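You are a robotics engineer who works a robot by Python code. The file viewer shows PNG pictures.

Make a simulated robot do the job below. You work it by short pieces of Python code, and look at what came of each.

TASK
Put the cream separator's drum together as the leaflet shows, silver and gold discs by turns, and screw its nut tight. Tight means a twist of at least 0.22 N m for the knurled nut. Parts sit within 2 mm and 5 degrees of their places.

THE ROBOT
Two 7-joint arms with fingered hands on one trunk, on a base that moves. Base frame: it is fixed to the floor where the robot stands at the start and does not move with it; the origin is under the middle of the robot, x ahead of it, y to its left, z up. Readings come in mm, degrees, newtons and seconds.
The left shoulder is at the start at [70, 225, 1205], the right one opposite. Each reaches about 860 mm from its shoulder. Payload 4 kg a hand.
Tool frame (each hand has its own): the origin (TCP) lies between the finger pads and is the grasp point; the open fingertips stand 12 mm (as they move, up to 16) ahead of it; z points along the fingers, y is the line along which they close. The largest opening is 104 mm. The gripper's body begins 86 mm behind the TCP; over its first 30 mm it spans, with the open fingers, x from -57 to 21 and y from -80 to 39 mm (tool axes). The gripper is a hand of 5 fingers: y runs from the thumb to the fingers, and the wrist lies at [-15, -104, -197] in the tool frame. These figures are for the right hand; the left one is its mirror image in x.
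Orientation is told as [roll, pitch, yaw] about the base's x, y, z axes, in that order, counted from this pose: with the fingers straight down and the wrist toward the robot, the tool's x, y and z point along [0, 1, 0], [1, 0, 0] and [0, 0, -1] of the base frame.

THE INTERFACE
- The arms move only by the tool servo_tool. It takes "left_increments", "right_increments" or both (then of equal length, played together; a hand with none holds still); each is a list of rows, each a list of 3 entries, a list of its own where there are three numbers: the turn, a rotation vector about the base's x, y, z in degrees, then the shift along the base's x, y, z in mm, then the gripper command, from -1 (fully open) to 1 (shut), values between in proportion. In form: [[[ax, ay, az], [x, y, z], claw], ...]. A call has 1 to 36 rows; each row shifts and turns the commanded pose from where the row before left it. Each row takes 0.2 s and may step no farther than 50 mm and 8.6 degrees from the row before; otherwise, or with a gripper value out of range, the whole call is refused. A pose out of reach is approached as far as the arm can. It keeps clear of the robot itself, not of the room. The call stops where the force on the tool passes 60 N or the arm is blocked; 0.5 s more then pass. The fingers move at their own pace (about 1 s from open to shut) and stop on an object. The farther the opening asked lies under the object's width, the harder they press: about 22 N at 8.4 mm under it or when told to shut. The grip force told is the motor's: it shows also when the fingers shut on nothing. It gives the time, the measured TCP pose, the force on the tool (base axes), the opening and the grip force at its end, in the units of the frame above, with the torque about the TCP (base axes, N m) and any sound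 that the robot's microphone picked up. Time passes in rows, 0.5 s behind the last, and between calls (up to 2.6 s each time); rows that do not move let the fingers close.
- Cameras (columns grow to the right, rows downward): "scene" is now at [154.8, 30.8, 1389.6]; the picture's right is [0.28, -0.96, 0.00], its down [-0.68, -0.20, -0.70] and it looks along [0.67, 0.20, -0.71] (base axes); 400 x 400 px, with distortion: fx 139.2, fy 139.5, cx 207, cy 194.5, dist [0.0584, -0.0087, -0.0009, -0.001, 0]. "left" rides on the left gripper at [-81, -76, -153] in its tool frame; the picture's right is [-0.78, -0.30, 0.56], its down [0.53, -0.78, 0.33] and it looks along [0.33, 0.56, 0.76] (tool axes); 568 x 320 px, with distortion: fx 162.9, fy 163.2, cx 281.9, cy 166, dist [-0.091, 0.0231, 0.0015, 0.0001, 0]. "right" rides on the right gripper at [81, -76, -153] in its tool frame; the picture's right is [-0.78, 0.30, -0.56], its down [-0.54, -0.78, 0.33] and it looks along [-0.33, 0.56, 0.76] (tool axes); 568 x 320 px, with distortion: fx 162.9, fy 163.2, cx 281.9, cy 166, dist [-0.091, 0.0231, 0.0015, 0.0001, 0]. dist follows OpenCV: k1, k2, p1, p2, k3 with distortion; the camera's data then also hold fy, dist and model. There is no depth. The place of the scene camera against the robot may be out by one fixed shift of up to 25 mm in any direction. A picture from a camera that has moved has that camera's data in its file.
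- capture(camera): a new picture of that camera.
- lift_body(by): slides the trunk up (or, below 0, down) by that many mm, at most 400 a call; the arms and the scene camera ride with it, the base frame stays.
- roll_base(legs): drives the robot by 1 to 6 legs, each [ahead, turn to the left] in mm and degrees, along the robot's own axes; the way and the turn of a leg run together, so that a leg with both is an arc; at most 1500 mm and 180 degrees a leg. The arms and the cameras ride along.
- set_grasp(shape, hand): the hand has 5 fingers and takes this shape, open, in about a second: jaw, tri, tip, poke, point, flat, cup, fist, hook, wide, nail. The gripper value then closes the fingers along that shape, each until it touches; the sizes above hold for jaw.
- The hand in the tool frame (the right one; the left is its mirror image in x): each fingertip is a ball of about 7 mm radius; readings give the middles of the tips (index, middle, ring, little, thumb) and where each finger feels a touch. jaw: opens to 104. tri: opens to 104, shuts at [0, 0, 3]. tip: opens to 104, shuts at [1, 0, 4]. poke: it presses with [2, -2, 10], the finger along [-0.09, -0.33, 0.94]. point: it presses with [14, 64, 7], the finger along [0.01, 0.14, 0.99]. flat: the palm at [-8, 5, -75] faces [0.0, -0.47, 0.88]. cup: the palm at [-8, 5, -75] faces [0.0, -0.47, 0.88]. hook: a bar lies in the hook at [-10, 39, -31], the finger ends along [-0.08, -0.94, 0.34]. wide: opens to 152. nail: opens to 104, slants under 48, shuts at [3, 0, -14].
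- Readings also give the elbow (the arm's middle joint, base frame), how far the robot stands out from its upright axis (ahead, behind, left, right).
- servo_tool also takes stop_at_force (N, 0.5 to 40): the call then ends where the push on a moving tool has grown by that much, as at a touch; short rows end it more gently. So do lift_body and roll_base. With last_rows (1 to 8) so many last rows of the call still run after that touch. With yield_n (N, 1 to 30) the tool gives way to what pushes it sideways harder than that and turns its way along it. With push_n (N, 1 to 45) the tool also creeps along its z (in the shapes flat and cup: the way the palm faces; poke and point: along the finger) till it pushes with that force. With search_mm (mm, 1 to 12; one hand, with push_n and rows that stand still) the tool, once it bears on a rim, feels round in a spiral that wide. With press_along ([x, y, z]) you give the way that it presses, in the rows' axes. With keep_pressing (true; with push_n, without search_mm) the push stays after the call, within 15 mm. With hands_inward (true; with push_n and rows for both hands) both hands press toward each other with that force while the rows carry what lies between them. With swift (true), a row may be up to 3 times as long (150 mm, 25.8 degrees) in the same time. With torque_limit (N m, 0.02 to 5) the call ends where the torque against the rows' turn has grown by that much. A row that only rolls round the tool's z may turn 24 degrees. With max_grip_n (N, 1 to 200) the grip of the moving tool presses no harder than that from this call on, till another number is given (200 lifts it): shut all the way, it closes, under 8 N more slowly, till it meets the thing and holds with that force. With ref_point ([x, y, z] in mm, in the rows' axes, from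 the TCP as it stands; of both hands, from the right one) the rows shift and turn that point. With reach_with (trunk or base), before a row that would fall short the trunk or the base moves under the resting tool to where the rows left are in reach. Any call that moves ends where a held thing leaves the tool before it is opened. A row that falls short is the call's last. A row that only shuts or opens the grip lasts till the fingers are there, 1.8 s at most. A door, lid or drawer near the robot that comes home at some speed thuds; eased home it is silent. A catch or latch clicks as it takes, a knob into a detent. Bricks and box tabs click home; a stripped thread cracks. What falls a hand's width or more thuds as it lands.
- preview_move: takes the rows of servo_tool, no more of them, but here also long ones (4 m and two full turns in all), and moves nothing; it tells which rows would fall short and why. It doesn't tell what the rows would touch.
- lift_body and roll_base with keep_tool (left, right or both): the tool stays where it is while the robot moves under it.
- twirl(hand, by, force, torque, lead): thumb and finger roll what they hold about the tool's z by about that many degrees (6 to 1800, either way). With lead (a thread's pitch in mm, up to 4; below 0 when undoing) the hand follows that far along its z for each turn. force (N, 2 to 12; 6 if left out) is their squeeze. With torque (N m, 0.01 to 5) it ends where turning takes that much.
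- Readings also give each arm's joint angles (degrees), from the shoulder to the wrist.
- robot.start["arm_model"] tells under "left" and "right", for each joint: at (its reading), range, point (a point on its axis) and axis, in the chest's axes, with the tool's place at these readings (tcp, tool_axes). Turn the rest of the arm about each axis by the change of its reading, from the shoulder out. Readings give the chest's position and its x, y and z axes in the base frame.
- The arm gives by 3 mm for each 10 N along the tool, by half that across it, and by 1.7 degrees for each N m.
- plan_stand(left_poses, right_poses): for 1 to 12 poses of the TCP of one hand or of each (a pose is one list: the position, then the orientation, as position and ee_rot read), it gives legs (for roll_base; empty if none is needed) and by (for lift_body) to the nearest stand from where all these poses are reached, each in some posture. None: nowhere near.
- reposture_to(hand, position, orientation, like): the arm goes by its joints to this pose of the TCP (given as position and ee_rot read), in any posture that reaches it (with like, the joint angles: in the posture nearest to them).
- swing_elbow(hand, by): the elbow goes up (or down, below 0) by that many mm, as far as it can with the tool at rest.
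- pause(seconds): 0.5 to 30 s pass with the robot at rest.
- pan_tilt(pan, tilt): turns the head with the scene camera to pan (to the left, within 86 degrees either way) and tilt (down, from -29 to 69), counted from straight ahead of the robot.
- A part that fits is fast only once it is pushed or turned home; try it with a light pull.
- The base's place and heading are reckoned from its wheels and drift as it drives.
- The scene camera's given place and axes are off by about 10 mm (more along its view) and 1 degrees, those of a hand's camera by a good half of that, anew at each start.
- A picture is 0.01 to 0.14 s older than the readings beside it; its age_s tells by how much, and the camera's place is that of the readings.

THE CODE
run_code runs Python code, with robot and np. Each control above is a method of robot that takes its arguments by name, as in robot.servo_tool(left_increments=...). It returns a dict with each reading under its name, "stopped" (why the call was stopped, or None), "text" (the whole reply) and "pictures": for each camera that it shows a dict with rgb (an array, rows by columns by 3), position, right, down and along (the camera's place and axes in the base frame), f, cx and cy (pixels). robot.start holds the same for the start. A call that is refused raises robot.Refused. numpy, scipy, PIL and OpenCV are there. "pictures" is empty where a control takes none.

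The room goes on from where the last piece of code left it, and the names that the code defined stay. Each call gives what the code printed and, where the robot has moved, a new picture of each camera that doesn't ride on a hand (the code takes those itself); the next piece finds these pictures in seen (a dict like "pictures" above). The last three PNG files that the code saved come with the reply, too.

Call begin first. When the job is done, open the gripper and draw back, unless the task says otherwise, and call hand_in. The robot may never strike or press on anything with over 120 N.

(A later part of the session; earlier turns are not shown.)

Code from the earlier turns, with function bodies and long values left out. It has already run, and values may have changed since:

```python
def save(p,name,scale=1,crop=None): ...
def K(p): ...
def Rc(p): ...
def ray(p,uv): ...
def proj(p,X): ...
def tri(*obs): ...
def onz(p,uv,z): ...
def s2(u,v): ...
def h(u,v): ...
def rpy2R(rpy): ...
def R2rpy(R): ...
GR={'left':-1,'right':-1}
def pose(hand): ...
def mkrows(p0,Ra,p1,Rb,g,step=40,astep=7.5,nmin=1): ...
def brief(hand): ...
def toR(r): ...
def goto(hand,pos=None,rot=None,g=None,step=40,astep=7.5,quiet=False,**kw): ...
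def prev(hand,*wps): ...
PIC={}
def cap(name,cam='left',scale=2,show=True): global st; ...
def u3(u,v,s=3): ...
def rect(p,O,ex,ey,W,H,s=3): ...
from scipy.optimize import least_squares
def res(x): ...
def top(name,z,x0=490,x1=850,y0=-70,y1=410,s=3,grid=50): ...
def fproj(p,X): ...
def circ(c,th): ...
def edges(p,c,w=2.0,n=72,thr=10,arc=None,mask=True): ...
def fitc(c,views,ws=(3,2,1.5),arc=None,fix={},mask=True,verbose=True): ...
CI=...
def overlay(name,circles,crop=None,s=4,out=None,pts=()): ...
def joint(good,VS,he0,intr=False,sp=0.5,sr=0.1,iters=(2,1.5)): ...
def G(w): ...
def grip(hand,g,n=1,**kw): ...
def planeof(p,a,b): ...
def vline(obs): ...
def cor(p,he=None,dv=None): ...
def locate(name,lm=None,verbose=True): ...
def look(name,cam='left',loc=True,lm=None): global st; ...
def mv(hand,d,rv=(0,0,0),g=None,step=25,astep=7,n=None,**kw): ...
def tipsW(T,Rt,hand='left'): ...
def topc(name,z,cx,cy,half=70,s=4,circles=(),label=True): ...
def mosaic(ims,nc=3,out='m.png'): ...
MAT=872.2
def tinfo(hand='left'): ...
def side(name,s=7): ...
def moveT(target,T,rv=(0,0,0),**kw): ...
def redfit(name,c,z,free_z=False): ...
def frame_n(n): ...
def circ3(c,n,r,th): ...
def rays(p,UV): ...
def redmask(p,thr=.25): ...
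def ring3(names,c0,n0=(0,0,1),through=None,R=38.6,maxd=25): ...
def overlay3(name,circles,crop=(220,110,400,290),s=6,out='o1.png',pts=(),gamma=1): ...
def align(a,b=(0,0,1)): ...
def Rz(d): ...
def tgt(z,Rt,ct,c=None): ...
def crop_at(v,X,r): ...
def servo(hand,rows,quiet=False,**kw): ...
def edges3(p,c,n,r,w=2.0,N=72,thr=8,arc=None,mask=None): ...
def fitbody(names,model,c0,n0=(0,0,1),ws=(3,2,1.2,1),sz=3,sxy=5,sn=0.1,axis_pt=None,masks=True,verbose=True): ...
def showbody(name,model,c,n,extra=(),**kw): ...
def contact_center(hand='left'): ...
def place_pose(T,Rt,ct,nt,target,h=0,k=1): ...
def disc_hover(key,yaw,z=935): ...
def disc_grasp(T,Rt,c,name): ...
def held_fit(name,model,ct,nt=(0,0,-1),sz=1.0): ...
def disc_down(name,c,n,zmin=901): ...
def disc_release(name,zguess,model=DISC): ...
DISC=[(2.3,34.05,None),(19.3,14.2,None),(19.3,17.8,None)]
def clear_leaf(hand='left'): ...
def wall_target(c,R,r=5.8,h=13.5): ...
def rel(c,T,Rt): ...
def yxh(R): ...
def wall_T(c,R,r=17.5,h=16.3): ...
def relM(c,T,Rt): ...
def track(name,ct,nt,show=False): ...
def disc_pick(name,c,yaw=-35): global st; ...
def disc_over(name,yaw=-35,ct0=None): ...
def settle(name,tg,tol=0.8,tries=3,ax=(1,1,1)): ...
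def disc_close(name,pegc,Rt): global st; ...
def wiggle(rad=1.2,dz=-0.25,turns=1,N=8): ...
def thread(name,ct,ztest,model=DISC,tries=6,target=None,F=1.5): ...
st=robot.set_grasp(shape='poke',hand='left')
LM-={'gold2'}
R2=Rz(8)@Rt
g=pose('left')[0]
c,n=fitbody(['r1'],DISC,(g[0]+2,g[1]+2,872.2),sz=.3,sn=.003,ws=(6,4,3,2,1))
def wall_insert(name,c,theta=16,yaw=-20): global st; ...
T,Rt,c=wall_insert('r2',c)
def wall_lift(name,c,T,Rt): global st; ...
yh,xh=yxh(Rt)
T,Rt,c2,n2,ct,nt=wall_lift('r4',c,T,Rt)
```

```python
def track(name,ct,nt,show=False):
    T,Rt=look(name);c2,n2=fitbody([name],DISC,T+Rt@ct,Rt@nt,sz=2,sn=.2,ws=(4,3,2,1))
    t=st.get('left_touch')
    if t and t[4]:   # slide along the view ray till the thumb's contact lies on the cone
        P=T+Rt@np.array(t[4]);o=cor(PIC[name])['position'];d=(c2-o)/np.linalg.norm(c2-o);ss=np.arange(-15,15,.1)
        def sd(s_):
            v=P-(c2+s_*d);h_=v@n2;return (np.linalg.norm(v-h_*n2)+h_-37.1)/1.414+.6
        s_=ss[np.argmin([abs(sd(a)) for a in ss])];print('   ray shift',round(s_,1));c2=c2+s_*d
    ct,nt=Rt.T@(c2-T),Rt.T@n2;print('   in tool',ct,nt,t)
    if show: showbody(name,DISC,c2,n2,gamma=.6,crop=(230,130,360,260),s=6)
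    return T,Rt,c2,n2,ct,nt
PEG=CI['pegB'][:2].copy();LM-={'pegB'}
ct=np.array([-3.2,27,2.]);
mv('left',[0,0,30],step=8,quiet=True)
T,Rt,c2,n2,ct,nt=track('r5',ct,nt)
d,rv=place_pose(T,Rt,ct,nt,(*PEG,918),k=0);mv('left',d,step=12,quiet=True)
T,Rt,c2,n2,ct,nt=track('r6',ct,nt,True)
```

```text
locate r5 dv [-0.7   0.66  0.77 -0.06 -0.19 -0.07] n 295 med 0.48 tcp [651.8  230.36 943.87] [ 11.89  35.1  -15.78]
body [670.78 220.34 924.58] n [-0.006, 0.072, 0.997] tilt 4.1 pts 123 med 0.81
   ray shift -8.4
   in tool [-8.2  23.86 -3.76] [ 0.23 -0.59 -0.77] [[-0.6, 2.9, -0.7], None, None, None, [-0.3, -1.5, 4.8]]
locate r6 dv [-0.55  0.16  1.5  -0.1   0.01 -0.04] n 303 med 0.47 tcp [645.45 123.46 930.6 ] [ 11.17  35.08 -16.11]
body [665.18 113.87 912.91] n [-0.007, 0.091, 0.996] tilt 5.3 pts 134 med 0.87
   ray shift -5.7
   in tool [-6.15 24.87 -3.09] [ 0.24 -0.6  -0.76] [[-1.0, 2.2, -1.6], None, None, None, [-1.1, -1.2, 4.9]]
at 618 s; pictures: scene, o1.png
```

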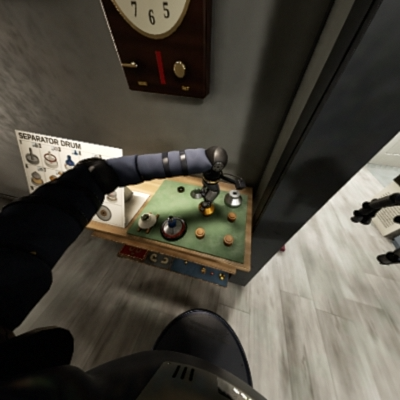

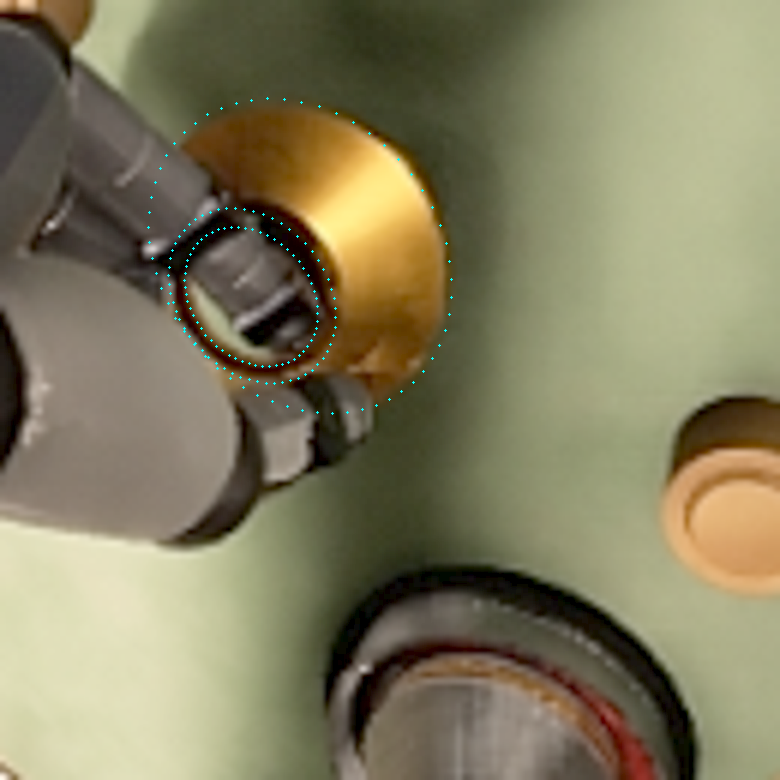

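```python
T,Rt=look('g2p1');print(T,pose('left'));brief('left');tinfo()
ct=np.array([-3.5,26.5,1.5]);nt=np.array([0.17,-0.59,-0.79]);nt/=np.linalg.norm(nt)
c2,n2=fitbody(['g2p1'],DISC,T+Rt@ct,Rt@nt,sz=1,sn=.2,ws=(4,3,2,1))
print(Rt.T@(c2-T),Rt.T@n2)
showbody('g2p1',DISC,c2,n2,[((*PEG,903.5),(0,0,1),8),((*PEG,899),(0,0,1),15)],gamma=.6,crop=(220,120,380,280),s=6)
print(DISC, PEG)
```

```text
locate g2p1 dv [-0.54  0.2   1.49 -0.12  0.01 -0.03] n 307 med 0.49 tcp [645.46 123.6  930.59] [ 11.15  35.08 -16.12]
[645.46 123.6  930.59] (array([646. , 123.4, 929.1]), array([[ 0.38,  0.79, -0.49],
       [ 0.91, -0.23,  0.34],
       [ 0.16, -0.58, -0.8 ]]))
t619 left pos [646.0, 123.4, 929.1] rot [11.3, 35.1, -16.0] F [-0.31, -0.39, -0.63] T [-0.01, -0.02, 0.01] w 0.0 g 5.8 stop None {'left_touch': [[-1.2, 2.0, -1.4], None, None, None, [-1.2, -1.5, 4.2]]}
  tips [[-0.8, 5.0, 4.2], [8.8, -2.4, -57.8], [24.9, -4.5, -66.3], [36.9, -4.6, -71.4], [-0.9, -7.7, 3.9]] 
  touch [[-1.2, 2.0, -1.4], None, None, None, [-1.2, -1.5, 4.2]]
body [665.63 116.57 911.7 ] n [-0.013, -0.097, 0.995] tilt 5.6 pts 131 med 0.62
[-1.75 28.31  2.92] [ 0.06 -0.56 -0.83]
[(2.3, 34.05, None), (19.3, 14.2, None), (19.3, 17.8, None)] [664.14 112.3 ]
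at 619 s; pictures: scene, o1.png
```

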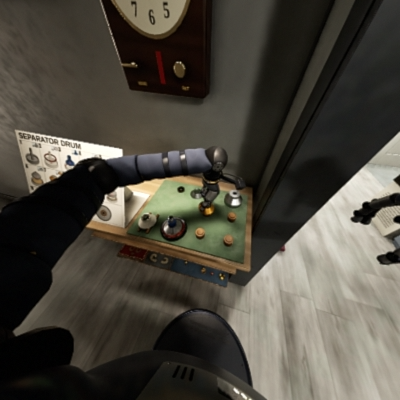

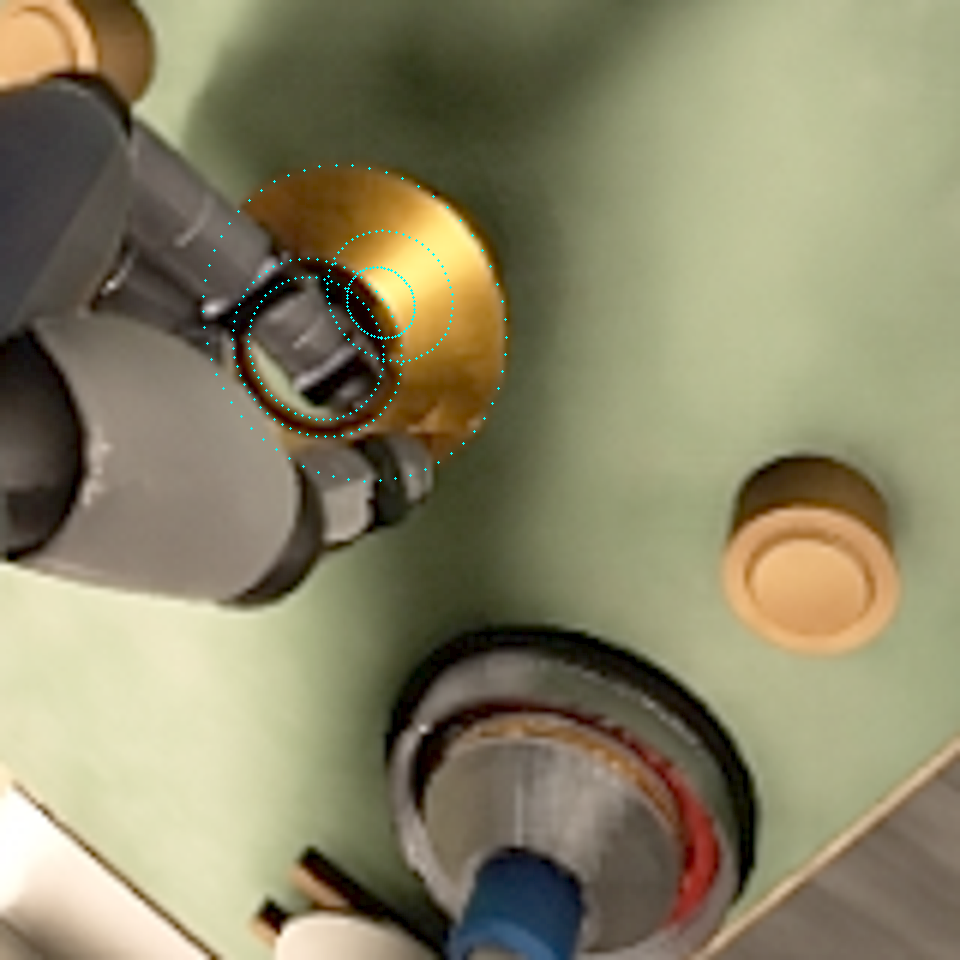

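```python
mv('left',[0,-2.5,0],n=2,quiet=True)
mv('left',[0,0,-13],n=13,stop_at_force=1.2);tinfo()
T,Rt=look('g2p2')
c2,n2=fitbody(['g2p2'],DISC,T+Rt@ct,Rt@nt,sz=1,sn=.2,ws=(4,3,2,1))
print(Rt.T@(c2-T),Rt.T@n2)
showbody('g2p2',DISC,c2,n2,[((*PEG,903.5),(0,0,1),8),((*PEG,899),(0,0,1),15)],gamma=.6,crop=(220,120,380,280),s=6)
```

```text
t622 left pos [647.0, 122.4, 915.7] rot [11.4, 35.2, -16.0] F [-0.8, 1.0, 0.7] T [0.03, 0.02, 0.02] w 0.0 g 5.7 stop None {'left_touch': [[-1.0, 2.8, -0.7], None, None, None, [-0.6, -1.1, 3.9]]}
  tips [[-0.8, 5.0, 4.2], [8.8, -2.4, -57.8], [24.9, -4.5, -66.3], [36.9, -4.6, -71.4], [-0.9, -7.7, 3.9]] 
  touch [[-1.0, 2.8, -0.7], None, None, None, [-0.6, -1.1, 3.9]]
locate g2p2 dv [ 0.18 -0.06  0.63 -0.1   0.   -0.  ] n 301 med 0.48 tcp [647.18 122.14 916.33] [ 11.18  35.07 -16.07]
body [666.44 114.4  898.99] n [-0.058, -0.105, 0.993] tilt 6.9 pts 125 med 0.59
[-2.51 26.86  1.87] [ 0.04 -0.59 -0.8 ]
at 623 s; pictures: scene, o1.png
```

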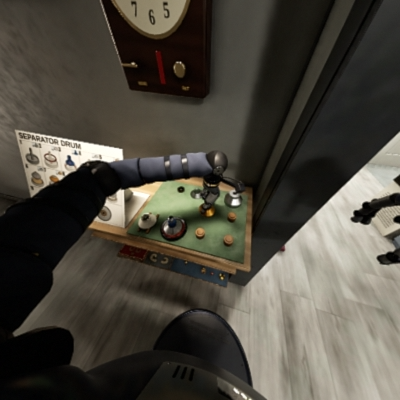

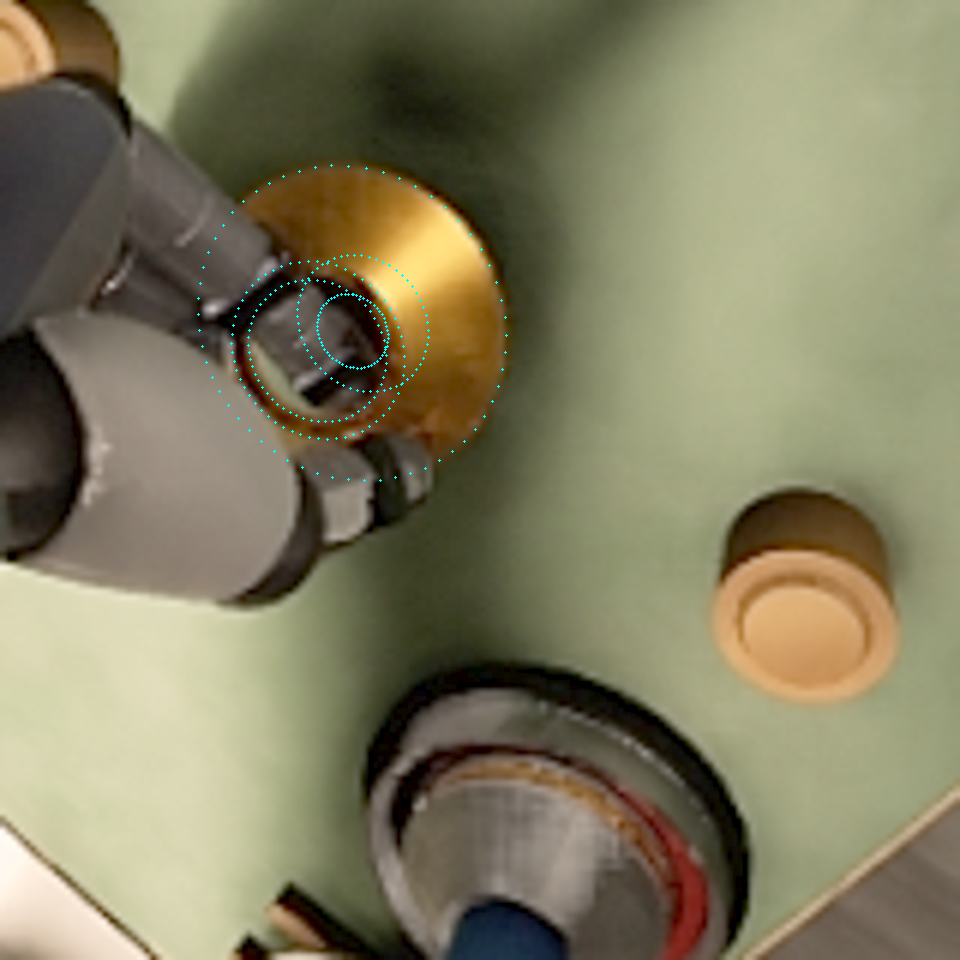

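```python
mv('left',[-1.5,-1.5,1.5],n=1,quiet=True);grip('left',G(14));brief('left')
mv('left',[0,0,3.5],n=2,quiet=True);grip('left',G(25));brief('left');tinfo()
T,Rt=look('g2p3')
c2,n2=fitbody(['g2p3'],DISC,(*PEG,884),sz=2,sn=.1,ws=(4,3,2,1))
showbody('g2p3',DISC,c2,n2,gamma=.6,crop=(220,120,380,280),s=6)
```

```text
t625 left pos [642.9, 121.3, 916.2] rot [11.4, 35.2, -16.1] F [-1.47, 0.39, 0.52] T [0.04, 0.03, -0.04] w 17.3 g 0.1 stop None {'left_touch': [[-4.4, 19.0, 5.0], None, None, None, None]}
t627 left pos [638.3, 122.1, 921.5] rot [11.3, 36.1, -16.3] F [-4.72, 0.95, 2.87] T [-0.02, 0.09, 0.0] w 26.0 g 0.0 stop None {'left_touch': [[-3.0, 25.5, 6.1], None, None, None, None]}
  tips [[0.0, 17.7, 2.5], [9.2, -3.5, -46.4], [25.0, -6.9, -55.0], [36.2, -8.2, -61.7], [-1.0, -18.9, 2.5]] 
  touch [[-3.0, 25.5, 6.1], None, None, None, None]
locate g2p3 dv [-1.    0.06  0.13 -0.05  0.06  0.01] n 305 med 0.47 tcp [636.9  122.26 922.03] [ 11.22  36.14 -16.34]
body [663.   118.92 882.09] n [0.213, -0.119, 0.97] tilt 14.1 pts 103 med 0.84
at 628 s; pictures: scene, o1.png
```

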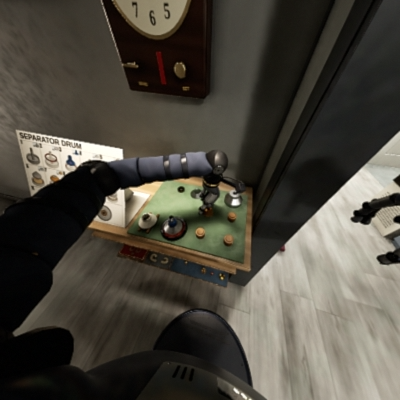

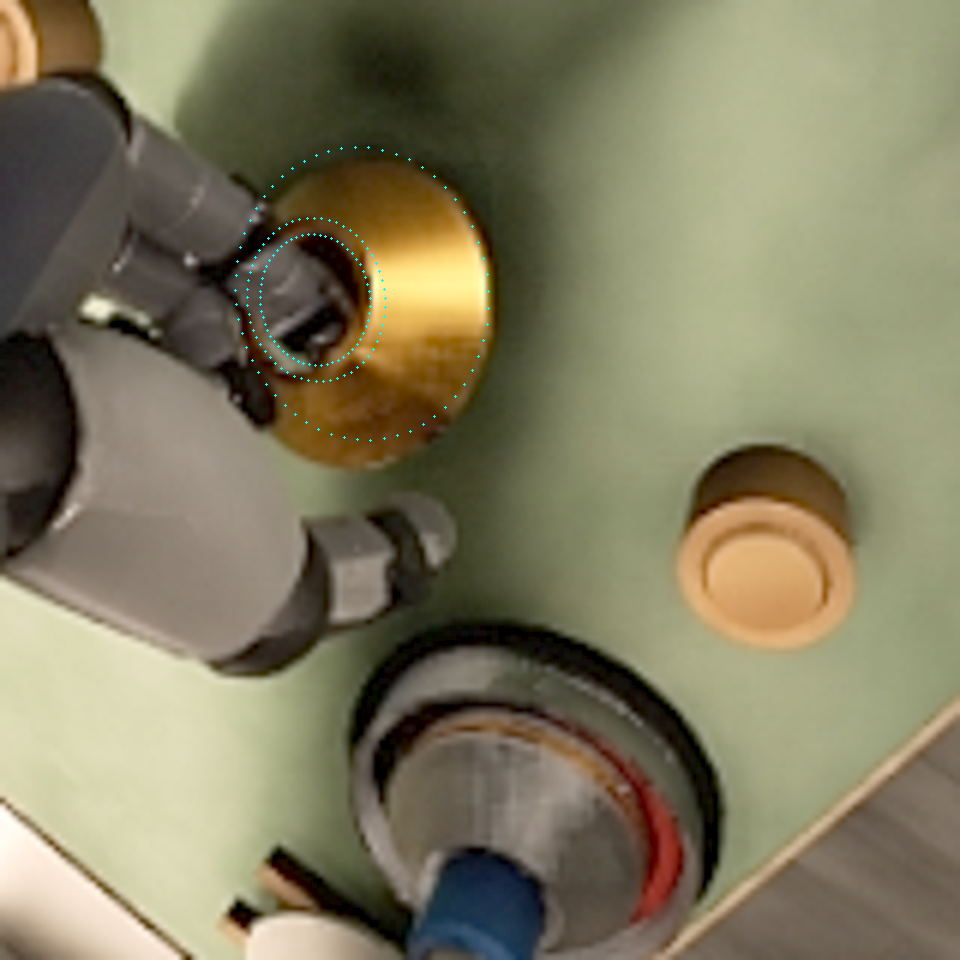

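```python
for n0 in [(-0.3,0.2,0.9),(-0.2,0.3,.9),(0,0.4,.9)]:
    c2,n2=fitbody(['g2p3'],DISC,(662,113,894),n0,sz=4,sn=.3,ws=(6,5,4,3,2,1))
a=showbody('g2p3',DISC,c2,n2,[((*PEG,903.5),(0,0,1),12)],gamma=.6,crop=(240,130,340,230),s=9,pts=tipsW(T,Rt))
print(tipsW(T,Rt)); print(T+Rt@np.array(st['left_touch'][0]) if st.get('left_touch') else None); print(CI.get('pegB'),CI.get('pegA'))
```

```text
body [658.85 111.15 899.15] n [0.329, -0.026, 0.944] tilt 19.3 pts 102 med 0.73
body [667.26 106.17 895.71] n [-0.101, 0.303, 0.948] tilt 18.6 pts 96 med 0.69
body [663.02 106.39 899.79] n [0.077, 0.241, 0.968] tilt 14.6 pts 97 med 0.83
[[648.67 119.62 909.02]
 [660.96 115.21 962.3 ]
 [668.73 127.34 973.6 ]
 [675.4  135.48 981.43]
 [620.62 126.52 931.04]]
[652.96 116.05 901.95]
[664.14 112.3  899.1   16.5 ] [558.57 108.7  899.22  16.54]
at 628 s; pictures: o1.png
```

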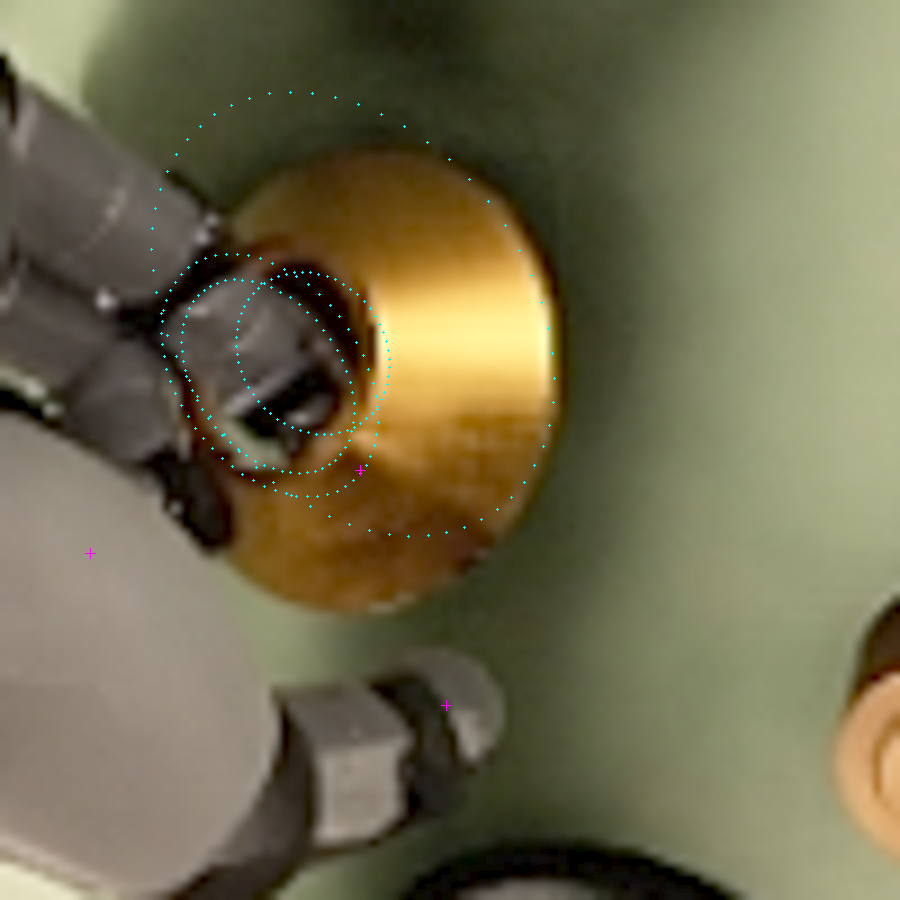

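```python
def manfit(name,items,c0,n0,crop0,s):
    p=cor(PIC[name]);th=np.linspace(0,2*np.pi,360,endpoint=False)
    def un(x): n=np.array([x[3],x[4],1]);return x[:3],n/np.linalg.norm(n)
    def rs(x):
        c,n=un(x);o=[]
        for h_,r,P in items:
            U=fproj(p,circ3(c+h_*n,n,r,th));P=np.array(P)/s+crop0-0.5+0.5/s
            o+=list(np.min(np.linalg.norm(U[None]-P[:,None],axis=2),axis=1))
        return np.array(o)
    sl=least_squares(rs,np.r_[c0,n0[0]/n0[2],n0[1]/n0[2]],x_scale=[1,1,1,.03,.03]);c,n=un(sl.x)
    print('man',c,n,'tilt',np.degrees(np.arccos(n[2])),'rms',np.sqrt(np.mean(sl.fun**2)));return c,n
items=[(2.3,34.05,[(390,148),(565,370),(355,612),(490,545),(500,195),(240,205),(235,560),(545,470),(550,275)]),(19.3,17.8,[(385,340),(290,236),(260,484),(350,430),(355,270)])]
for n0 in [(0,0.4,.9),(.3,.3,.9),(-.3,.3,.9)]:
    c2,n2=manfit('g2p3',items,(660,113,894),n0,np.array([240,130]),9)
c2,n2=fitbody(['g2p3'],DISC,c2,n2,sz=3,sn=.1,ws=(2,1.5,1))
a=showbody('g2p3',DISC,c2,n2,[((*PEG,903.5),(0,0,1),12)],gamma=.6,crop=(240,130,340,230),s=9,pts=tipsW(T,Rt))
print('hole',c2+19*n2)
```

```text
man [658.02 114.22 896.68] [ 0.4  -0.21  0.89] tilt 26.626825291232187 rms 0.6090073394610368
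man [658.02 114.22 896.68] [ 0.4  -0.21  0.89] tilt 26.62685525221433 rms 0.6090073371674347
man [658.02 114.22 896.68] [ 0.4  -0.21  0.89] tilt 26.62681112577907 rms 0.6090073386402182
body [658.28 116.02 895.32] n [0.422, -0.222, 0.879] tilt 28.5 pts 140 med 0.66
hole [666.3  111.8  912.01]
at 628 s; pictures: o1.png
```

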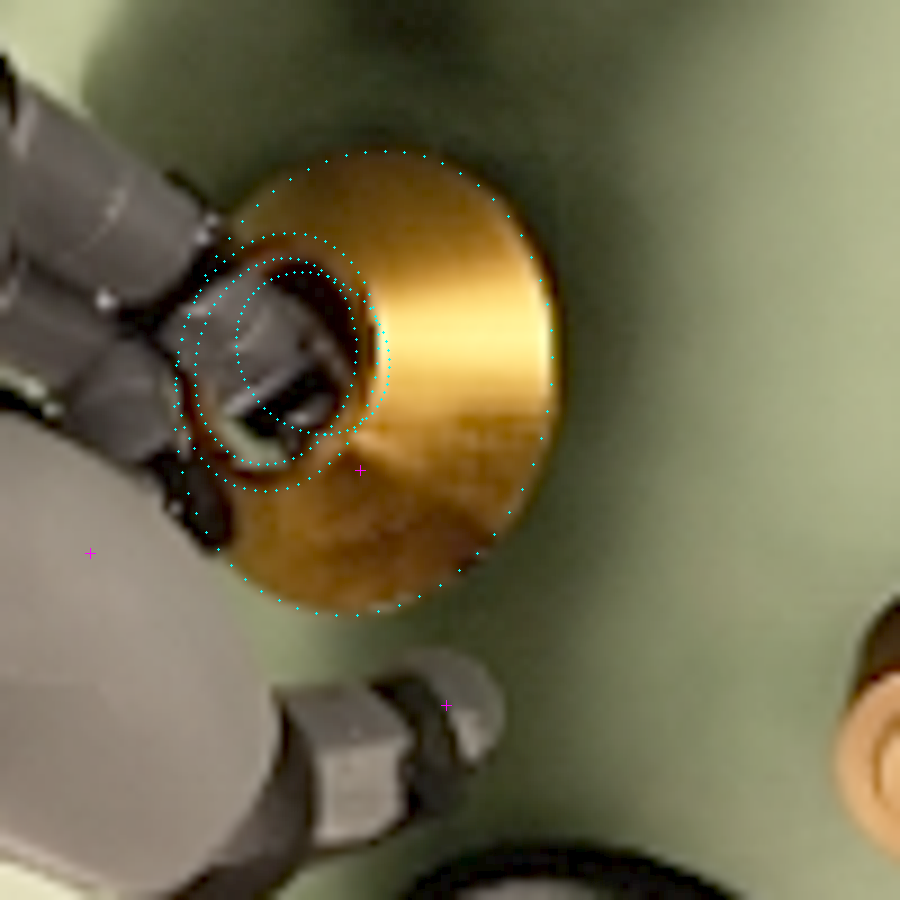

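```python
mv('left',[0,0,3],n=2,stop_at_force=3);tinfo()
T,Rt=look('g2p4');tp=tipsW(T,Rt)[0];print('tip',tp)
d=np.r_[(np.array(PEG)-tp[:2])*0.5,1.0];print(d)
mv('left',d,n=5,stop_at_force=2.5);tinfo()
T,Rt=look('g2p5');tp=tipsW(T,Rt)[0];print('tip',tp)
c2,n2=fitbody(['g2p5'],DISC,(c2+np.r_[PEG,884])/2,n2+[0,0,1],sz=4,sn=.3,ws=(6,5,4,3,2,1))
a=showbody('g2p5',DISC,c2,n2,[((*PEG,903.5),(0,0,1),12)],gamma=.6,crop=(240,130,340,230),s=9,pts=tipsW(T,Rt))
```

```text
t629 left pos [635.1, 122.5, 922.9] rot [11.2, 36.5, -16.4] F [-6.5, 1.6, 4.1] T [-0.01, 0.05, -0.03] w 26.9 g 0.1 stop stopped in row 2 (left hand): the force on the tool changed by as much as was asked; the commanded pose now lies on the row's line, as far along as the tool got {'left_touch': [[-2.5, 26.8, 5.4], None, None, None, None]}
  tips [[0.0, 20.1, 4.2], [9.2, -3.5, -46.4], [25.0, -6.9, -55.0], [36.2, -8.2, -61.7], [-1.0, -18.9, 2.5]] 
  touch [[-2.5, 26.8, 5.4], None, None, None, None]
locate g2p4 dv [-0.65  0.54  0.03 -0.13  0.06  0.04] n 303 med 0.49 tcp [634.45 122.94 922.93] [ 11.02  36.52 -16.47]
tip [647.81 119.82 907.66]
[ 8.16 -3.76  1.  ]
t630 left pos [635.5, 122.3, 922.9] rot [11.4, 36.7, -16.3] F [-4.9, 1.9, 4.2] T [0.05, 0.06, 0.01] w 25.9 g 0.0 stop stopped in row 4 (left hand): the force on the tool changed by as much as was asked; the commanded pose now lies on the row's line, as far along as the tool got {'left_touch': [[-3.4, 27.8, 6.1], None, None, None, None]}
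  tips [[0.0, 20.1, 4.2], [9.2, -3.5, -46.4], [25.0, -6.9, -55.0], [36.2, -8.2, -61.7], [-1.0, -18.9, 2.5]] 
  touch [[-3.4, 27.8, 6.1], None, None, None, None]
locate g2p5 dv [-1.61  0.64  0.47 -0.12  0.09 -0.03] n 304 med 0.49 tcp [633.29 123.14 923.47] [ 11.03  36.46 -16.63]
tip [647.58 119.85 907.94]
body [659.06 116.42 895.06] n [0.363, -0.237, 0.901] tilt 25.7 pts 140 med 0.61
at 631 s; pictures: scene, o1.png
```

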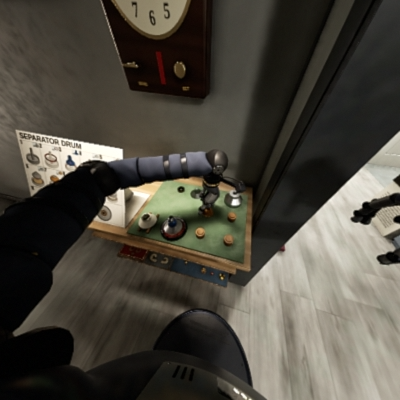

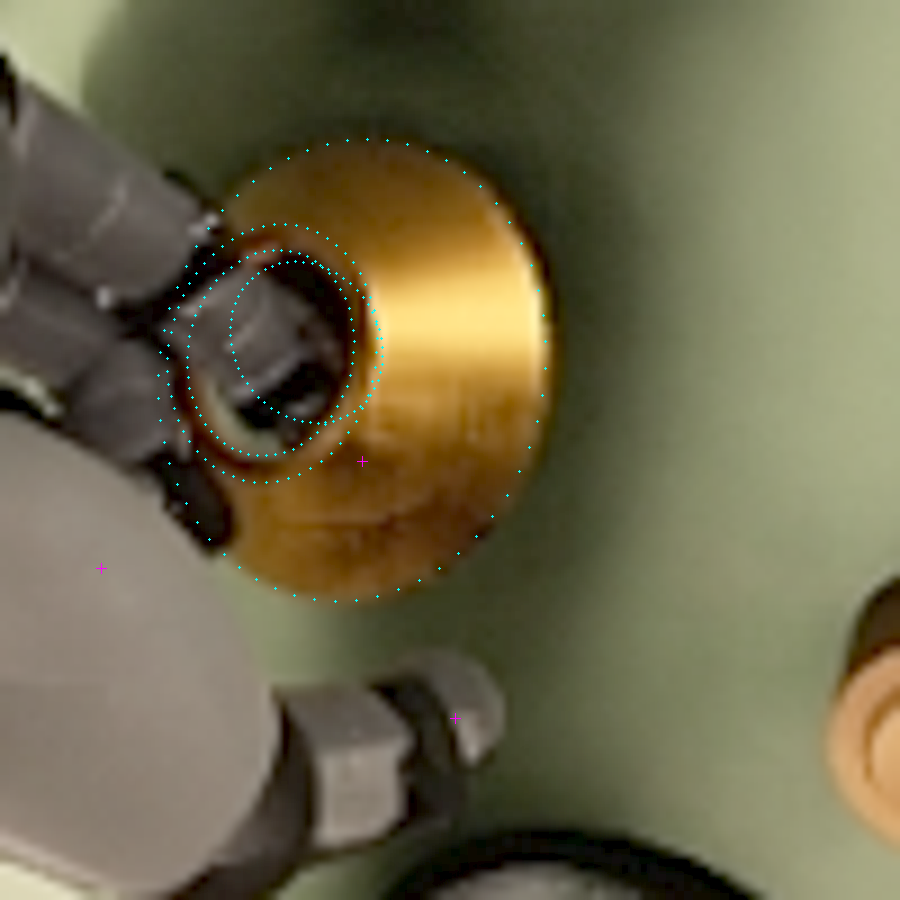

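```python
mv('left',[0,0,4],n=4);tinfo()
T,Rt=look('g2p6');tp=tipsW(T,Rt)[0];print('tip',tp)
c2,n2=fitbody(['g2p6'],DISC,c2,n2,sz=4,sn=.3,ws=(6,5,4,3,2,1))
a=showbody('g2p6',DISC,c2,n2,[((*PEG,903.5),(0,0,1),12)],gamma=.6,crop=(240,130,340,230),s=9,pts=tipsW(T,Rt))
```

```text
t632 left pos [634.2, 121.7, 923.0] rot [11.1, 36.6, -16.6] F [-5.0, 1.6, 1.1] T [0.04, 0.13, -0.02] w 25.4 g 0.1 stop None {'left_touch': [[-2.9, 29.1, 6.0], None, None, None, None]}
  tips [[0.1, 22.4, 5.0], [9.2, -3.5, -46.4], [25.0, -6.9, -55.0], [36.2, -8.2, -61.7], [-1.0, -18.9, 2.5]] 
  touch [[-2.9, 29.1, 6.0], None, None, None, None]
locate g2p6 dv [-3.23  0.54 -0.68 -0.07  0.2  -0.08] n 312 med 0.52 tcp [631.37 122.14 922.22] [ 10.94  36.77 -16.77]
tip [645.51 118.65 905.93]
body [658.44 116.22 895.94] n [0.376, -0.22, 0.9] tilt 25.8 pts 141 med 0.61
at 633 s; pictures: scene, o1.png
```

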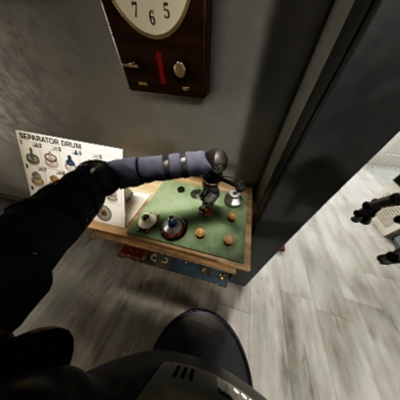

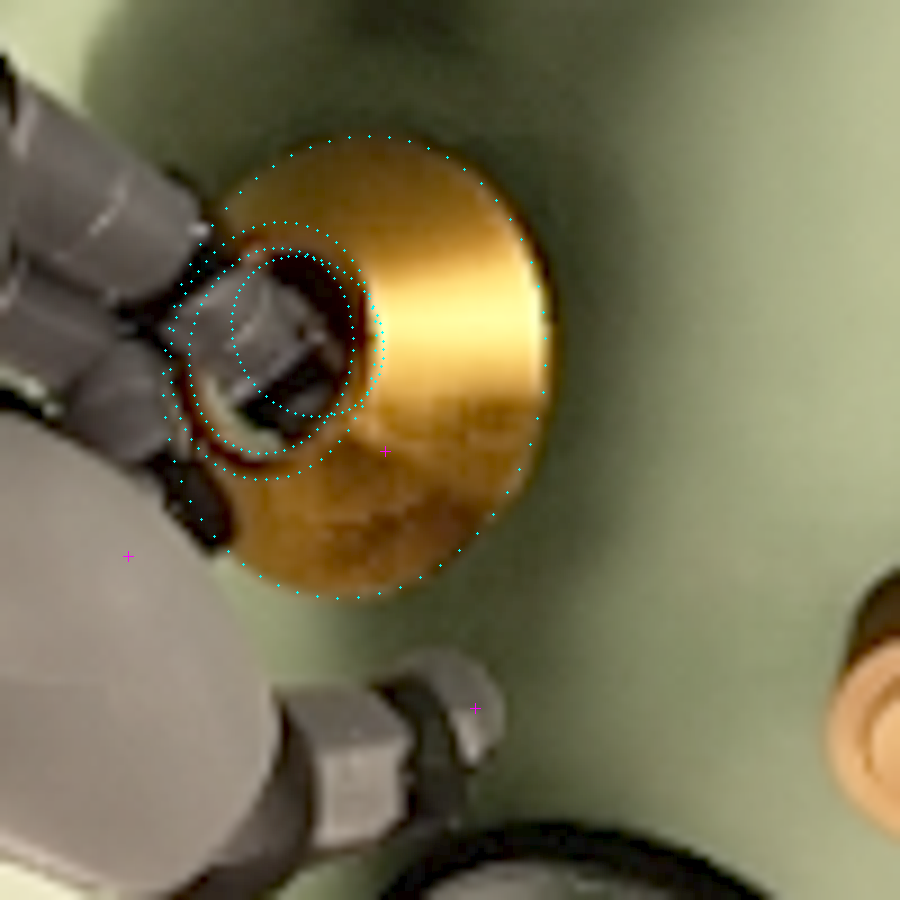

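```python
print(st['text']);
print({k:v for k,v in st.items() if k not in('text','pictures')})
print([ (j['range']) for j in robot.start['arm_model']['left']['joints']] if 'joints' in robot.start['arm_model']['left'] else robot.start['arm_model']['left'])
overlay3('g2p6',[],gamma=.6,crop=(140,60,420,300),s=4)
```

```text
t: 632.7
left_position: [634.6, 121.6, 922.9]
left_ee_rot: [11.1, 36.6, -16.6]
left_wrist_force: [-5.3, -0.1, -1.1]
left_mean force: [-5.64, 0.98, -0.37]
left_torque: [-0.01, 0.17, 0.0]
left_gripper_width: 27.0
left_gripper_force: 0.0
left_shape: tip
left_fingertips: [[-0.1, 21.4, 4.4], [9.2, -3.5, -46.4], [25.0, -6.9, -55.0], [36.2, -8.2, -61.7], [-1.0, -18.9, 2.5]]
left_touch: [[-2.6, 27.6, 6.4], -, -, -, -]
left_joint angles: [74.7, 27.9, -79.9, 94.1, 70.1, -99.6, 40.5]
left_elbow: [513.1, 361.7, 1127.3]
right_position: [529.9, -251.2, 1121.6]
right_ee_rot: [0.5, 0.3, 0.2]
right_wrist_force: [-1.0, 0.4, -0.4]
right_mean force: [-0.14, 0.37, 0.17]
right_torque: [0.03, -0.01, -0.01]
right_gripper_width: 68.7
right_gripper_force: 0.1
right_shape: tri
right_fingertips: [[8.0, 41.3, 3.8], [-9.1, 41.0, 4.3], [-25.1, -6.9, -54.4], [-36.2, -8.1, -61.3], [0.0, -42.6, 3.2]]
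right_joint angles: [98.1, 76.4, -67.5, 143.3, -98.1, 91.5, -114.4]
right_elbow: [314.4, -542.4, 1226.0]
trunk travel left (down, up): [-699.0, 241.0]
robot x, y, heading: [151.7, -2.4, 0.2]
stands out: [573.0, 270.0, 432.0, 609.0]
chest position: [148.4, -0.5, 1203.6]
chest axes: [[1.0, 0.0012, 0.0007], [-0.0012, 1.0, 0.0001], [-0.0007, -0.0001, 1.0]]
head pan, tilt: [16.3, 45.5]
{'stopped': None, 't': 632.7, 'left_position': [634.6, 121.6, 922.9], 'left_ee_rot': [11.1, 36.6, -16.6], 'left_wrist_force': [-5.3, -0.1, -1.1], 'left_mean force': [-5.64, 0.98, -0.37], 'left_torque': [-0.01, 0.17, 0.0], 'left_gripper_width': 27.0, 'left_gripper_force': 0.0, 'left_shape': 'tip', 'left_fingertips': [[-0.1, 21.4, 4.4], [9.2, -3.5, -46.4], [25.0, -6.9, -55.0], [36.2, -8.2, -61.7], [-1.0, -18.9, 2.5]], 'left_touch': [[-2.6, 27.6, 6.4], None, None, None, None], 'left_joint angles': [74.7, 27.9, -79.9, 94.1, 70.1, -99.6, 40.5], 'left_elbow': [513.1, 361.7, 1127.3], 'right_position': [529.9, -251.2, 1121.6], 'right_ee_rot': [0.5, 0.3, 0.2], 'right_wrist_force': [-1.0, 0.4, -0.4], 'right_mean force': [-0.14, 0.37, 0.17], 'right_torque': [0.03, -0.01, -0.01], 'right_gripper_width': 68.7, 'right_gripper_force': 0.1, 'right_shape': 'tri', 'right_fingertips': [[8.0, 41.3, 3.8], [-9.1, 41.0, 4.3], [-25.1, -6.9, -54.4], [-36.2, -8.1, -61.3], [0.0, -42.6, 3.2]], 'right_joint angles': [98.1, 76.4, -67.5, 143.3, -98.1, 91.5, -114.4], 'right_elbow': [314.4, -542.4, 1226.0], 'trunk travel left (down, up)': [-699.0, 241.0], 'robot x, y, heading': [151.7, -2.4, 0.2], 'stands out': [573.0, 270.0, 432.0, 609.0], 'chest position': [148.4, -0.5, 1203.6], 'chest axes': [[1.0, 0.0012, 0.0007], [-0.0012, 1.0, 0.0001], [-0.0007, -0.0001, 1.0]], 'head pan, tilt': [16.3, 45.5]}
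{'at': [66.41, 55.55, -21.3, 117.33, 67.71, -113.64, 37.8], 'range': [[-66.0, 170.0], [-23.0, 147.0], [-147.0, 147.0], [2.0, 144.0], [-164.0, 164.0], [-115.0, 115.0], [-172.0, 172.0]], 'point': [[69.8, 154.9, 0.1], [69.8, 224.9, 0.1], [121.1, 306.5, -22.3], [253.8, 492.9, -59.9], [302.4, 450.0, 17.8], [373.4, 331.7, 177.2], [406.5, 331.7, 133.3]], 'axis': [[0.0, -1.0, -0.0001], [0.4, -0.0001, 0.9165], [-0.5185, -0.8246, 0.2262], [0.5588, -0.527, -0.6403], [-0.337, 0.5612, -0.756], [-0.4892, -0.7904, -0.3687], [-0.6018, -0.0001, 0.7987]], 'slides': [False, False, False, False, False, False, False], 'tcp': [477.9, 316.7, -20.0], 'tool_axes': [[-0.0003, 1.0, -0.0001], [1.0, 0.0003, -0.0001], [-0.0001, -0.0001, -1.0]]}
at 633 s; pictures: o1.png
```

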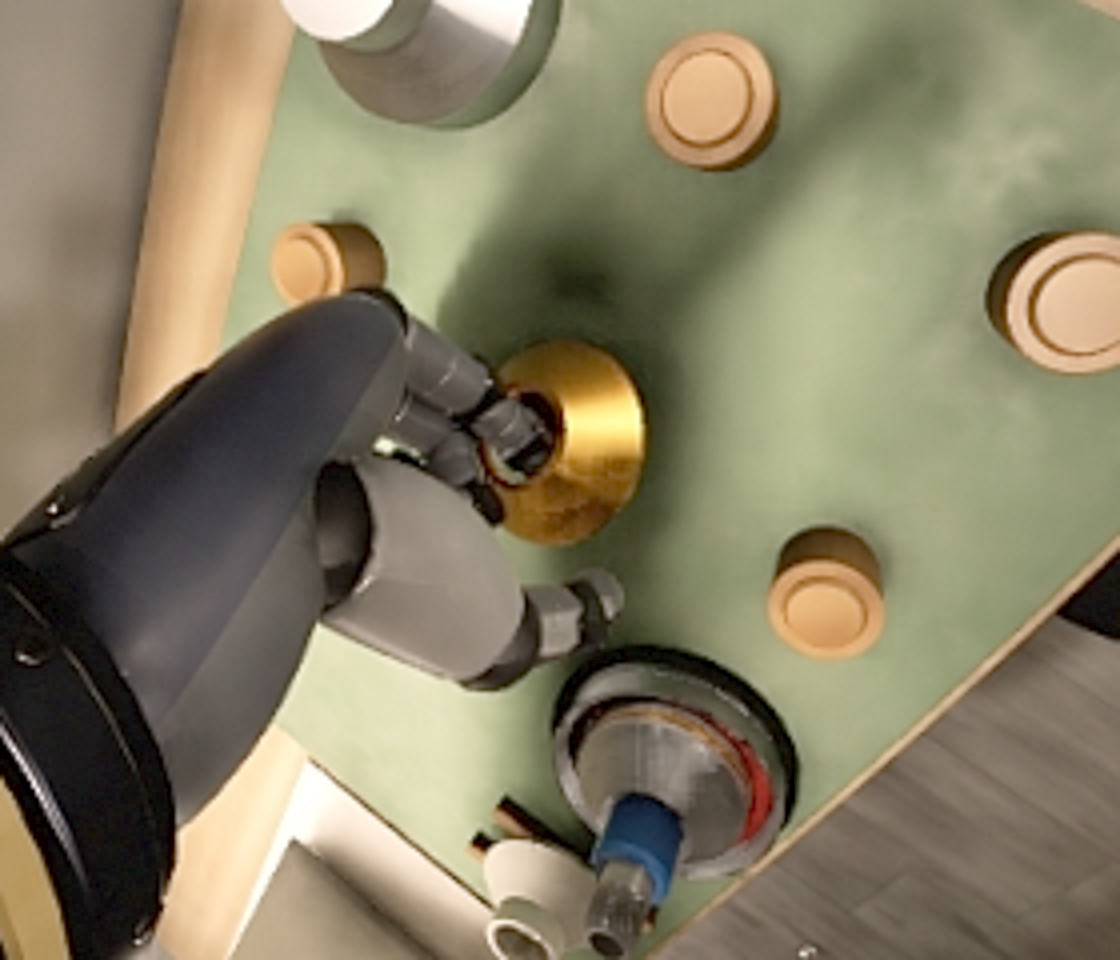

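```python
mv('left',[-4,1,0.5],n=4);tinfo()
mv('left',[0,0,4],n=4);tinfo()
T,Rt=look('g2p7');tp=tipsW(T,Rt)[0];print('tip',tp)
c2,n2=fitbody(['g2p7'],DISC,c2,n2,sz=4,sn=.3,ws=(6,5,4,3,2,1));print('hole',c2+19*n2)
a=showbody('g2p7',DISC,c2,n2,[((*PEG,903.5),(0,0,1),12)],gamma=.6,crop=(240,130,340,230),s=9,pts=tipsW(T,Rt))
```

```text
t634 left pos [635.0, 123.5, 925.8] rot [11.2, 36.2, -16.5] F [-0.4, -0.4, -1.1] T [-0.02, -0.02, 0.0] w 27.2 g 0.0 stop None {'left_touch': [[1.0, 17.8, -3.4], None, None, None, None]}
  tips [[0.4, 19.4, 4.5], [9.2, -3.5, -46.4], [25.0, -6.9, -55.0], [36.2, -8.2, -61.7], [-1.0, -18.9, 2.5]] 
  touch [[1.0, 17.8, -3.4], None, None, None, None]
t635 left pos [636.6, 122.2, 928.9] rot [11.2, 36.1, -16.4] F [0.6, -0.2, -0.5] T [0.0, 0.03, 0.04] w 25.4 g 0.0 stop None {'left_touch': [[1.9, 16.8, -3.6], None, None, None, None]}
  tips [[0.1, 19.3, 3.8], [9.2, -3.5, -46.4], [25.0, -6.9, -55.0], [36.2, -8.2, -61.7], [-1.0, -18.9, 2.5]] 
  touch [[1.9, 16.8, -3.6], None, None, None, None]
locate g2p7 dv [-0.72 -0.08  1.03 -0.16  0.03 -0.06] n 302 med 0.46 tcp [635.78 122.12 929.93] [ 11.    36.18 -16.68]
tip [648.84 119.07 915.54]
body [657.24 117.1  901.54] n [0.387, -0.294, 0.874] tilt 29.1 pts 136 med 0.64
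hole [664.59 111.51 918.14]
at 636 s; pictures: scene, o1.png
```

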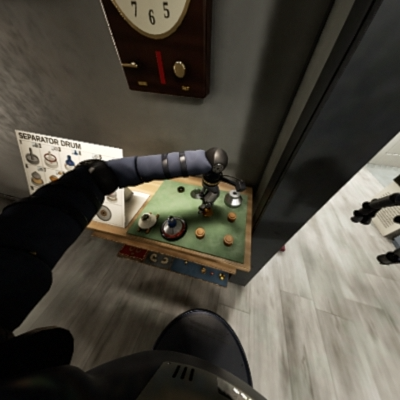

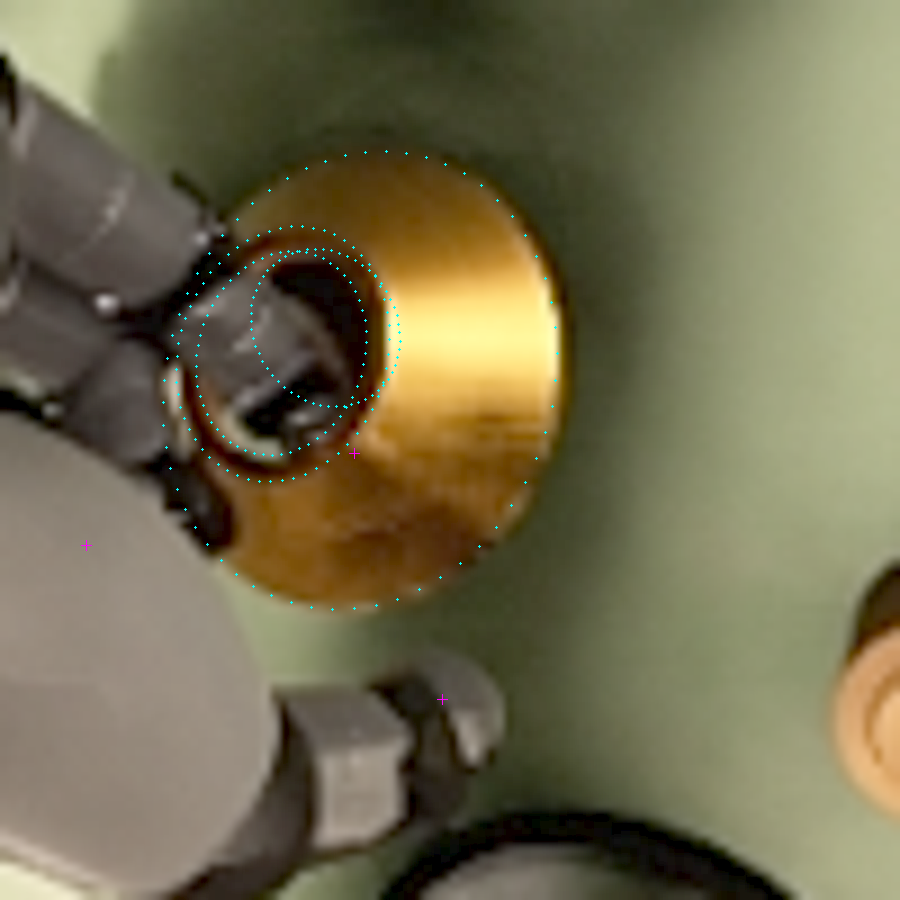

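```python
def tip_goto(name,tipW,rot,k=0,**kw):
    T,Rt=look(name);p0,Ra=pose('left');tl=np.array(st['left_fingertips'][k]);Rw=toR(rot)
    Tw=np.array(tipW)-Rw@tl
    goto('left',p0+(Tw-T),Rw,step=2.5,astep=2.5,**kw)
for i,(tw,rot) in enumerate([((652,117.5,914),[8,25,-17]),((655,116,913.5),[4,13,-18])]):
    tip_goto('g2p8',tw,rot);tinfo()
    T,Rt=look('g2p8');tp=tipsW(T,Rt)[0];print('tip',tp)
    n2=n2+np.array([0,0,.5]);n2/=np.linalg.norm(n2)
    c2,n2=fitbody(['g2p8'],DISC,(c2+np.r_[PEG,890])/2,n2,sz=4,sn=.3,ws=(6,5,4,3,2,1));print('hole',c2+19*n2)
    a=showbody('g2p8',DISC,c2,n2,[((*PEG,903.5),(0,0,1),12)],gamma=.6,crop=(240,130,340,230),s=7,pts=tipsW(T,Rt),out='o%d.png'%(i+1))
```

```text
locate g2p8 dv [-0.73 -0.06  0.96 -0.17  0.03 -0.06] n 301 med 0.46 tcp [635.77 122.14 929.86] [ 10.99  36.18 -16.68]
t638 left pos [636.5, 120.9, 926.0] rot [8.3, 25.0, -16.9] F [-1.0, -0.1, -0.4] T [0.03, -0.03, 0.01] w 25.5 g 0.0 stop None {'left_touch': [[1.3, 16.8, -3.6], None, None, None, None]}
  tips [[0.4, 19.8, 4.4], [9.2, -3.5, -46.4], [25.0, -6.9, -55.0], [36.2, -8.2, -61.7], [-1.0, -18.9, 2.5]] 
  touch [[1.3, 16.8, -3.6], None, None, None, None]
locate g2p8 dv [-1.37  0.62  0.33 -0.11  0.08 -0.02] n 296 med 0.46 tcp [634.93 121.72 926.23] [  8.05  25.05 -16.78]
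tip [650.66 118.04 913.95]
body [657.73 116.   901.37] n [0.39, -0.313, 0.866] tilt 30.0 pts 126 med 0.68
hole [665.14 110.06 917.83]
locate g2p8 dv [-1.34  0.61  0.26 -0.1   0.09 -0.02] n 298 med 0.47 tcp [635.06 121.71 925.96] [  8.06  25.06 -16.77]
t640 left pos [637.2, 122.3, 921.3] rot [4.1, 13.0, -18.3] F [-0.6, -0.6, -0.1] T [-0.02, -0.01, 0.02] w 25.5 g 0.0 stop None {}
  tips [[0.4, 19.8, 4.4], [9.2, -3.5, -46.4], [25.0, -6.9, -55.0], [36.2, -8.2, -61.7], [-1.0, -18.9, 2.5]] 
  touch None
locate g2p8 dv [-1.12 -0.79  0.18 -0.11  0.02 -0.04] n 275 med 0.47 tcp [636.28 121.51 921.28] [  4.08  13.09 -18.27]
tip [653.87 116.45 912.55]
body [650.32 109.43 913.94] n [0.088, -0.177, 0.98] tilt 11.4 pts 100 med 0.75
hole [651.98 106.06 932.56]
at 641 s; pictures: scene, o1.png, o2.png
```

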